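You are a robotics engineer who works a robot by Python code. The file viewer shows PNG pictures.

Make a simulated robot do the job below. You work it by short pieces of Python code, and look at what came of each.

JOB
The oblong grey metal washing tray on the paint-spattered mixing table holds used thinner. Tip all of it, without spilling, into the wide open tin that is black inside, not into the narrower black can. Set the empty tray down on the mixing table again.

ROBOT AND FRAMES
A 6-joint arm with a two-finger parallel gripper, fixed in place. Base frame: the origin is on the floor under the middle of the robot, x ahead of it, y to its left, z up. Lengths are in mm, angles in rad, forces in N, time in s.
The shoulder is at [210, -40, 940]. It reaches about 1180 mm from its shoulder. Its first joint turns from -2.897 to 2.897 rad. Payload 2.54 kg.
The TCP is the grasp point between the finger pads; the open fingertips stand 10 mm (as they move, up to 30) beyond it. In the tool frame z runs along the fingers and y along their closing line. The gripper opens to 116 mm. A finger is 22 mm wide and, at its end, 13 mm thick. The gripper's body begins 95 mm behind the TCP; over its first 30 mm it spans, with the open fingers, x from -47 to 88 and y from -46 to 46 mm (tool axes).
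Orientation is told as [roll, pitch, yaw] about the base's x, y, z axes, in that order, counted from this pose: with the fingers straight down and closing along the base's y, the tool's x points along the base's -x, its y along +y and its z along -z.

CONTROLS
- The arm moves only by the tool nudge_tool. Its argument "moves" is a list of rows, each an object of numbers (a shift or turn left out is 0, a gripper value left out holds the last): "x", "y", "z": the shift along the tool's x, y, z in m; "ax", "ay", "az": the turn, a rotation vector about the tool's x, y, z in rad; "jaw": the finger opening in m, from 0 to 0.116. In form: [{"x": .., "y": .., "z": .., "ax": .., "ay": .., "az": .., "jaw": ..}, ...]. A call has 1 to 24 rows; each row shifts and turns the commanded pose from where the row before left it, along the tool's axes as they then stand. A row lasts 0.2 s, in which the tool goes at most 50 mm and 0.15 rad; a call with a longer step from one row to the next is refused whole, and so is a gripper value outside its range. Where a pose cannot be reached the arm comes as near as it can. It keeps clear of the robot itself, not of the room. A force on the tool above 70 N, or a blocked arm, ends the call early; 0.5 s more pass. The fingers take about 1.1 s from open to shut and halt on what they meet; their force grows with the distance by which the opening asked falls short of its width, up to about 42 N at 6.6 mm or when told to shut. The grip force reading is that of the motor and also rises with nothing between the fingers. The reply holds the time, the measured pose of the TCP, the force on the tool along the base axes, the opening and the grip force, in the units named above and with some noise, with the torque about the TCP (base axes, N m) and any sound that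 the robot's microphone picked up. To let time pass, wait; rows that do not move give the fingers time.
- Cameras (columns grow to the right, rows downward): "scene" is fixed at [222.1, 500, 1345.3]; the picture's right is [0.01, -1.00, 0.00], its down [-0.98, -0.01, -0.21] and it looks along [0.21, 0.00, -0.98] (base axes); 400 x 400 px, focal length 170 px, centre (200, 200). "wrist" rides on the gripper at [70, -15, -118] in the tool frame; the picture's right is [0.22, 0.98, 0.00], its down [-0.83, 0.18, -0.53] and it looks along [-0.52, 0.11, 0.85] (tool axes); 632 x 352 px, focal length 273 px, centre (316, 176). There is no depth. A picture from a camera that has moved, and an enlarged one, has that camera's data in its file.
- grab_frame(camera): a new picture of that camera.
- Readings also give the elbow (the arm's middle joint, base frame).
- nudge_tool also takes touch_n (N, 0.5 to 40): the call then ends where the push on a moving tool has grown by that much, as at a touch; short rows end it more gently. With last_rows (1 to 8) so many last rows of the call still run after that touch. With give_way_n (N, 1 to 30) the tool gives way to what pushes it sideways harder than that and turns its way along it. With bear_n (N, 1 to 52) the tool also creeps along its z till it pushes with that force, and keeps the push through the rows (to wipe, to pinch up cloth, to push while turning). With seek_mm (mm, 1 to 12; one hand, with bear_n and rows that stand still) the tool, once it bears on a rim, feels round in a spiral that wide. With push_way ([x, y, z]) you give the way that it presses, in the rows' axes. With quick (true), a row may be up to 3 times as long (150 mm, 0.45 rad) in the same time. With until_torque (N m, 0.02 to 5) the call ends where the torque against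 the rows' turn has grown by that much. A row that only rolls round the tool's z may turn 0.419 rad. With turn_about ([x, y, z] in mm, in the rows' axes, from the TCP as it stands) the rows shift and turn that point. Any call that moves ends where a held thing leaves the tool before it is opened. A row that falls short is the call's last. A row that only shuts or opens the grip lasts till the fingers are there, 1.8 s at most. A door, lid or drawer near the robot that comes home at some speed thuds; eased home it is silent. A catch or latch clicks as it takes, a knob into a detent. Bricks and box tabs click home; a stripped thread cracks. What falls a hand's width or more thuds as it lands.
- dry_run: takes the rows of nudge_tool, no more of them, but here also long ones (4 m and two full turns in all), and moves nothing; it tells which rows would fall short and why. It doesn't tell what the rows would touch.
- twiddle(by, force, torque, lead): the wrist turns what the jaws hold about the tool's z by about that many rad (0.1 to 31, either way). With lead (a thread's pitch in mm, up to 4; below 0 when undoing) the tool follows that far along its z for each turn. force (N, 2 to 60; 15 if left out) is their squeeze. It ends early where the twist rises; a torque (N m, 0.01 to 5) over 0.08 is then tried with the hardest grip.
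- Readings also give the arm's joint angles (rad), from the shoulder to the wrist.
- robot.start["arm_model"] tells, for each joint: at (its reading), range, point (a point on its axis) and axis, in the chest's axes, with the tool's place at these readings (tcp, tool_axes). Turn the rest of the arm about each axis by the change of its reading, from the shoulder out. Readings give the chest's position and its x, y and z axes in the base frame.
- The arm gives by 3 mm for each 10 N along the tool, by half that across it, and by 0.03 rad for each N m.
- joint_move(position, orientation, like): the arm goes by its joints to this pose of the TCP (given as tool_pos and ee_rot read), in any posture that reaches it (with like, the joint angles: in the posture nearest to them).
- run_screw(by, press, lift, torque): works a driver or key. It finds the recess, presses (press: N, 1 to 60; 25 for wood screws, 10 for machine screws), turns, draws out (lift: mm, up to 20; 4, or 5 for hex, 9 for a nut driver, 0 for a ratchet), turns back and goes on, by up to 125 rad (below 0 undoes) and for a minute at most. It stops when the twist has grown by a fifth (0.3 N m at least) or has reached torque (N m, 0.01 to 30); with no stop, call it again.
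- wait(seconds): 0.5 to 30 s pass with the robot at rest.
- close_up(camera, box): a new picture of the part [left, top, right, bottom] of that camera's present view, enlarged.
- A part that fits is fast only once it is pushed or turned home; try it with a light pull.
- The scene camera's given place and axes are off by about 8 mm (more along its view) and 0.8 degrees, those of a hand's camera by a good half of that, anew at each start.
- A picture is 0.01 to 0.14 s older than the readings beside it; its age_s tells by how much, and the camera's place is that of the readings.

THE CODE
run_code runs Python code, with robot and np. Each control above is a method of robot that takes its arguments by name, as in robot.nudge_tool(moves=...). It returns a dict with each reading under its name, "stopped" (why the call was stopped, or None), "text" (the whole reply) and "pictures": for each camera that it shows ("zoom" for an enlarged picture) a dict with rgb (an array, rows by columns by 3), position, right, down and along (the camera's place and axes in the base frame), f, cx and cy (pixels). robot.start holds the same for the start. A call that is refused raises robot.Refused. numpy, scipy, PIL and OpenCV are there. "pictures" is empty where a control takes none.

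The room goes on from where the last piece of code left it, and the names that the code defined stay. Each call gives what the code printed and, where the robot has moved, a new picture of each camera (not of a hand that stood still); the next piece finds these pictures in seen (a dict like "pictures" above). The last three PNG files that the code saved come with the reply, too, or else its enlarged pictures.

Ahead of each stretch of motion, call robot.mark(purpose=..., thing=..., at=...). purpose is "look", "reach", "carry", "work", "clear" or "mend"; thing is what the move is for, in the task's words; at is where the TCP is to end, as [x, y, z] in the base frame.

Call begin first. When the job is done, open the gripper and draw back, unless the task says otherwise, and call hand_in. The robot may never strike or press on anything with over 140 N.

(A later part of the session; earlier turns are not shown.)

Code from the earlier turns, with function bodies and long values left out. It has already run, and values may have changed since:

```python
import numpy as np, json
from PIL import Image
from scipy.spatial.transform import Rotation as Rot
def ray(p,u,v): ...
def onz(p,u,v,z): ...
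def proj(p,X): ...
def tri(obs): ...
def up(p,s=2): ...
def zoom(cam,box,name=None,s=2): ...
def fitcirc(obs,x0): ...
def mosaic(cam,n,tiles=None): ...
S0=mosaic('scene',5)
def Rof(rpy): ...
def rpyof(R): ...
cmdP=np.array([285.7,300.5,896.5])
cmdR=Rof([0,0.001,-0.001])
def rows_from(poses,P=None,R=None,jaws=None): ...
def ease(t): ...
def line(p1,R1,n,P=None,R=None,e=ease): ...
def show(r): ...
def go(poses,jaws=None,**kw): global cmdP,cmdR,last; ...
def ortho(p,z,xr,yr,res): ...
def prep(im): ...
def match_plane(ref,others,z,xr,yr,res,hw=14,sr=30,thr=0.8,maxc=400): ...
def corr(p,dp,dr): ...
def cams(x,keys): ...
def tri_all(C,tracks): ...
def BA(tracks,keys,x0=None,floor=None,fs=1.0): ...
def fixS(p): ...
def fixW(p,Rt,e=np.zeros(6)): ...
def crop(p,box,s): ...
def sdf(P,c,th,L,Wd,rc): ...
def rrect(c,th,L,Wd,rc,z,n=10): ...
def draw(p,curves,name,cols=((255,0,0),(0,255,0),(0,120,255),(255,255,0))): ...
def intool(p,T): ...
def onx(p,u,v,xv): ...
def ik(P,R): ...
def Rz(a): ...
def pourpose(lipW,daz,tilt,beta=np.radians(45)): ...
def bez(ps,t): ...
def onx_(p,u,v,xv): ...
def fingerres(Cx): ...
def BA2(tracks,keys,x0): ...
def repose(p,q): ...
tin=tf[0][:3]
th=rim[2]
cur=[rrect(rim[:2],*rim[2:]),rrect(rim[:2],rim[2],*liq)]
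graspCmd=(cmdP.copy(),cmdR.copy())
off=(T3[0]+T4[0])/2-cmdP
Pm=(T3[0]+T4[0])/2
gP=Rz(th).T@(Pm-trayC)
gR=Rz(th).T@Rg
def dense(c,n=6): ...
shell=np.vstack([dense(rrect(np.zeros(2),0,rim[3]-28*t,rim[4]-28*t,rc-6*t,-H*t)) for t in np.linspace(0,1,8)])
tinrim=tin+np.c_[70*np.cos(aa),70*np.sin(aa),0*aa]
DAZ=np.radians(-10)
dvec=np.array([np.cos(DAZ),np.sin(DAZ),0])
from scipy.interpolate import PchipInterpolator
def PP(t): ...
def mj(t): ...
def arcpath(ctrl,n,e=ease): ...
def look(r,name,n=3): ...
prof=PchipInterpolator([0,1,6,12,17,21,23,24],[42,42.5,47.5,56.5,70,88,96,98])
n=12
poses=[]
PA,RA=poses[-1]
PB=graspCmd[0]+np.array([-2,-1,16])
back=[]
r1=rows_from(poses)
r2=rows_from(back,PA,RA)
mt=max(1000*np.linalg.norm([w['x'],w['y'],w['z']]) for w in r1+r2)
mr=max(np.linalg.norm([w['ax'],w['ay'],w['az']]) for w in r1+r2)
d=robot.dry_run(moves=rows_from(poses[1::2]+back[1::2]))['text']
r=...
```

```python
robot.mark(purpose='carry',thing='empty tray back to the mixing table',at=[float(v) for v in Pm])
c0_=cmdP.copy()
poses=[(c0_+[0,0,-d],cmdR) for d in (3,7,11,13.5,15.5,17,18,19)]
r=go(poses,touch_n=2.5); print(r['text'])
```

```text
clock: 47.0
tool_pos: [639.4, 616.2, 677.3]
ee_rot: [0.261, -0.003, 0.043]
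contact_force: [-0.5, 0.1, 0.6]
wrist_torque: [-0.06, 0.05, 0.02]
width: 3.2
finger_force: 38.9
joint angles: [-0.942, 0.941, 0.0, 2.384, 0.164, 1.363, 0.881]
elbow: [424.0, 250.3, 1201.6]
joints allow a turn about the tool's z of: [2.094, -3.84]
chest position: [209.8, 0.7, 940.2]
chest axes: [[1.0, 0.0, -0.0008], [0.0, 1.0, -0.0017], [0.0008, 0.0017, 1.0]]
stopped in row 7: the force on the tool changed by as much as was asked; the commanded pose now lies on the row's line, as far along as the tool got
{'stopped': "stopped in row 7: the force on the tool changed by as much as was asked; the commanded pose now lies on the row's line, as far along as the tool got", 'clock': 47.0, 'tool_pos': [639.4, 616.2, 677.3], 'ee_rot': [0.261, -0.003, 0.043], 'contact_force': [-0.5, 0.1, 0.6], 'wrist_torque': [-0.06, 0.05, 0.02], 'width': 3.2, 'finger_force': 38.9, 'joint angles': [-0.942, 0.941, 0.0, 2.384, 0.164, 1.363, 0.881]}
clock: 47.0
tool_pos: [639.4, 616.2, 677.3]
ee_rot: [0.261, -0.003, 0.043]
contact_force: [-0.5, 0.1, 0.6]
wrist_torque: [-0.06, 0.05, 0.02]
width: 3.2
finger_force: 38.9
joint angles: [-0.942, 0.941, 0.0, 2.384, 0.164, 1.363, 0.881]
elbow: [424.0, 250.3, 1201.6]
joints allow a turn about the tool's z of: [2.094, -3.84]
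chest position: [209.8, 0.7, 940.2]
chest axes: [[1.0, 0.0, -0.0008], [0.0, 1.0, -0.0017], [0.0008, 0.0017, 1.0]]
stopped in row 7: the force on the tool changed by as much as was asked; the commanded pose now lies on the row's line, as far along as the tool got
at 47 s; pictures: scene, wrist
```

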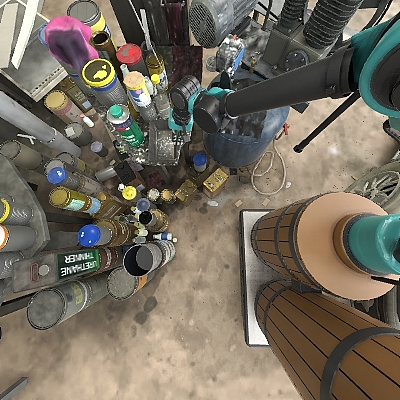

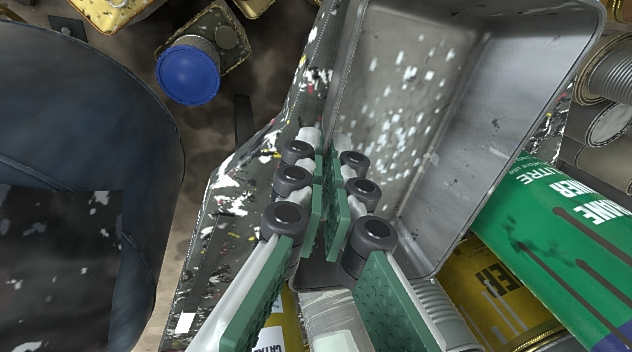

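```python
end=cmdP-cmdR[:,2]*150+np.array([-70,-50,0])
robot.mark(purpose='clear',thing='grey metal washing tray',at=[float(v) for v in end])
r=go([(cmdP,cmdR)]*2,jaws=[0.03,0.03])
assert r['width']>24
path=arcpath([cmdP,cmdP-cmdR[:,2]*90,cmdP-cmdR[:,2]*130,end],11)
jaws=[0.03+0.05*ease(np.clip((s-0.35)/0.65,0,1)) for p,s in path]
r=go([(p,cmdR) for p,s in path],jaws=jaws)
S10=fixS(mosaic('scene',5))
Sz=fixS(zoom('scene',[130,105,197,172])); draw(Sz,cur[:1],'f1.png')
a=crop(S0,(380,380,1100,1500),1)['rgb']; b=crop(S10,(380,380,1100,1500),1)['rgb']
Image.fromarray(np.hstack([a,b])).save('f2.png')
zoom('scene',[110,205,185,285],'f3.png')
```

```text
{'stopped': None, 'clock': 48.1, 'tool_pos': [638.5, 617.4, 676.0], 'ee_rot': [0.261, -0.001, 0.043], 'contact_force': [-1.2, -0.4, 0.3], 'wrist_torque': [-0.02, 0.04, -0.01], 'width': 30.0, 'finger_force': 0.0, 'joint angles': [-0.942, 0.941, 0.0, 2.382, 0.162, 1.363, 0.883]}
{'stopped': None, 'clock': 50.6, 'tool_pos': [571.2, 528.9, 821.4], 'ee_rot': [0.259, -0.003, 0.043], 'contact_force': [-0.3, -0.2, 0.6], 'wrist_torque': [0.06, -0.03, 0.01], 'width': 79.5, 'finger_force': 0.0, 'joint angles': [-0.948, 0.534, 0.0, 2.3, 0.161, 1.365, 0.888]}
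at 51 s; pictures: scene, wrist, f1.png, f2.png, f3.png
```

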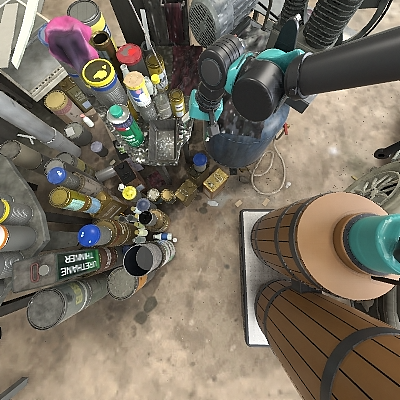

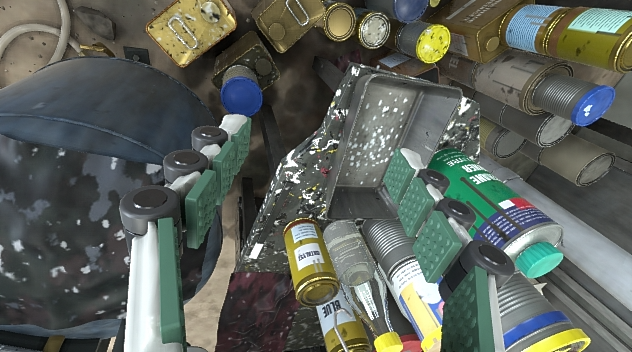

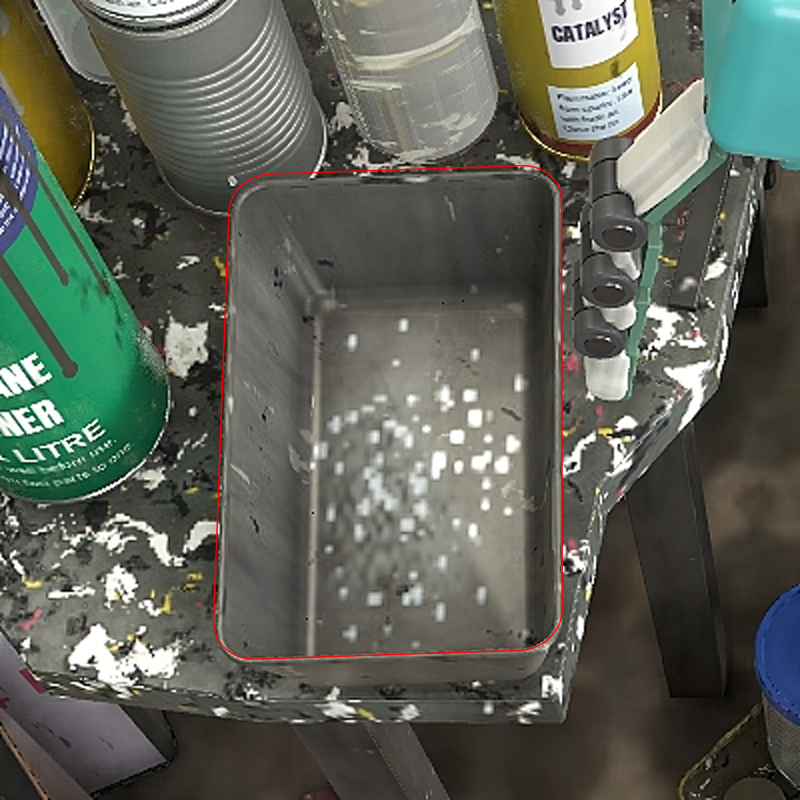

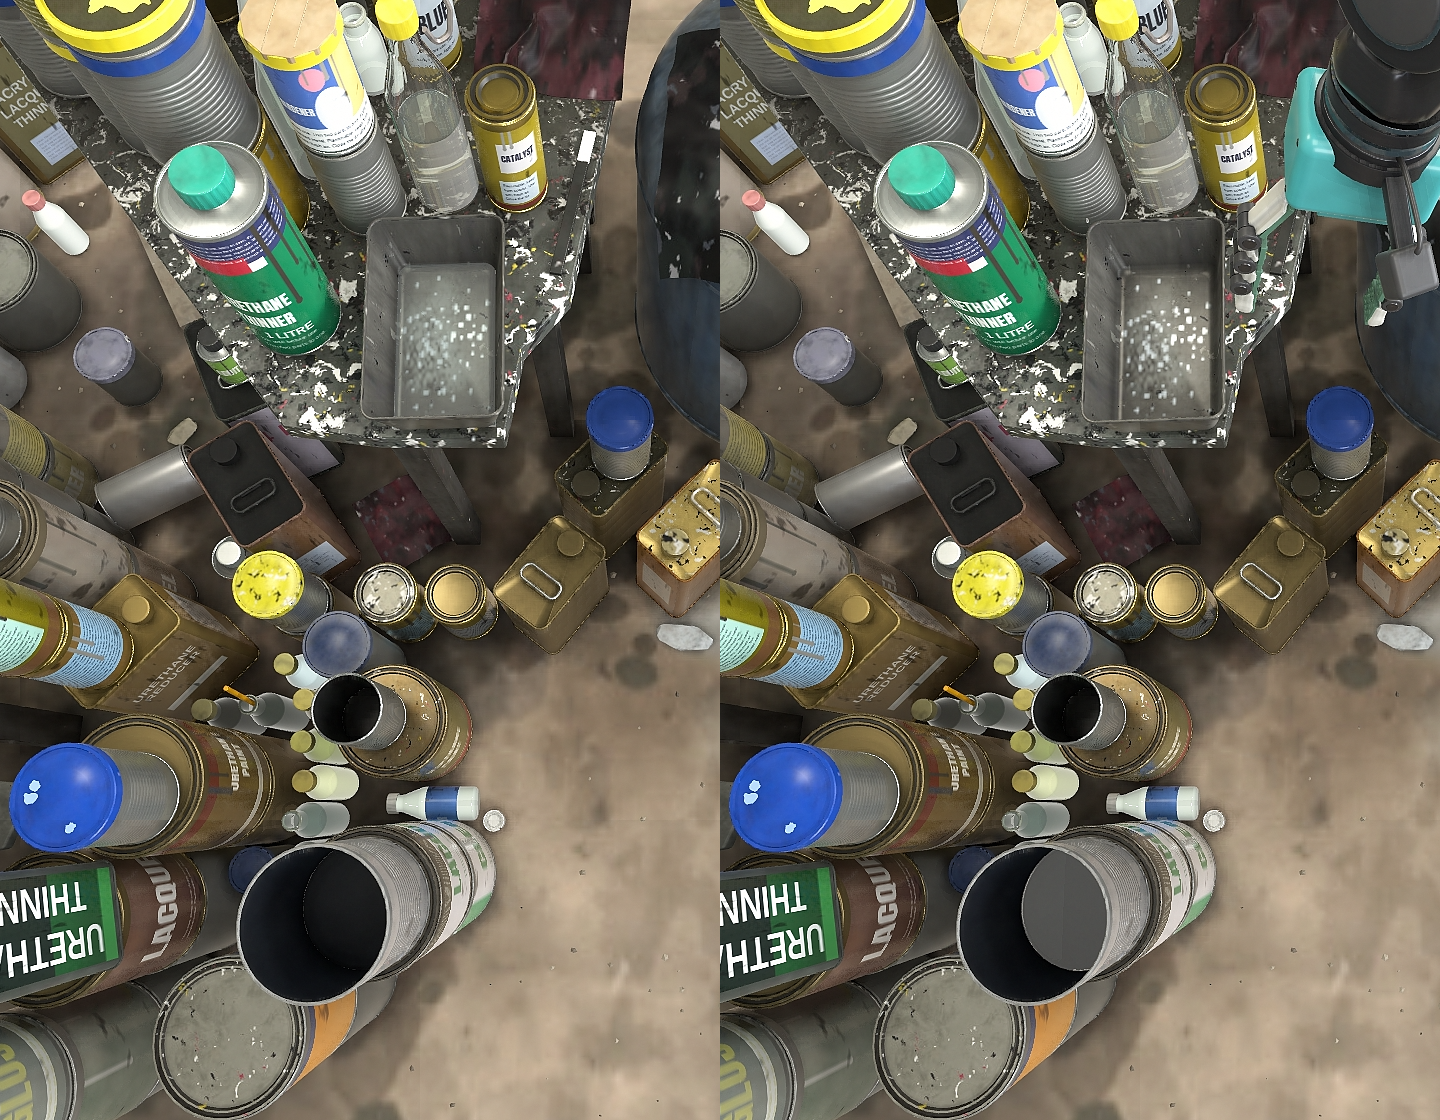

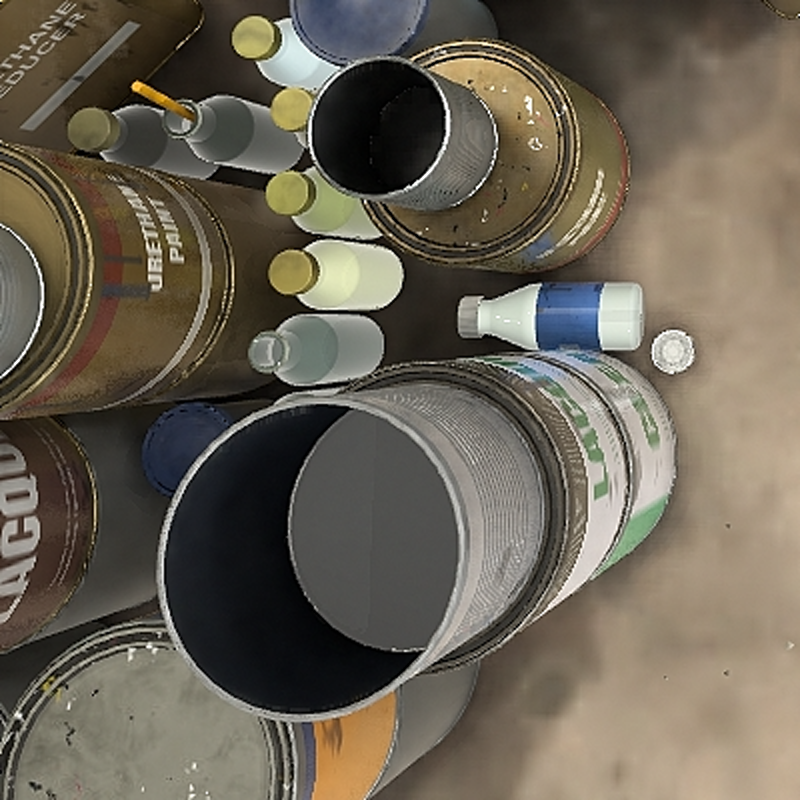

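Request:
hand_in()

```text
Handed in.
```

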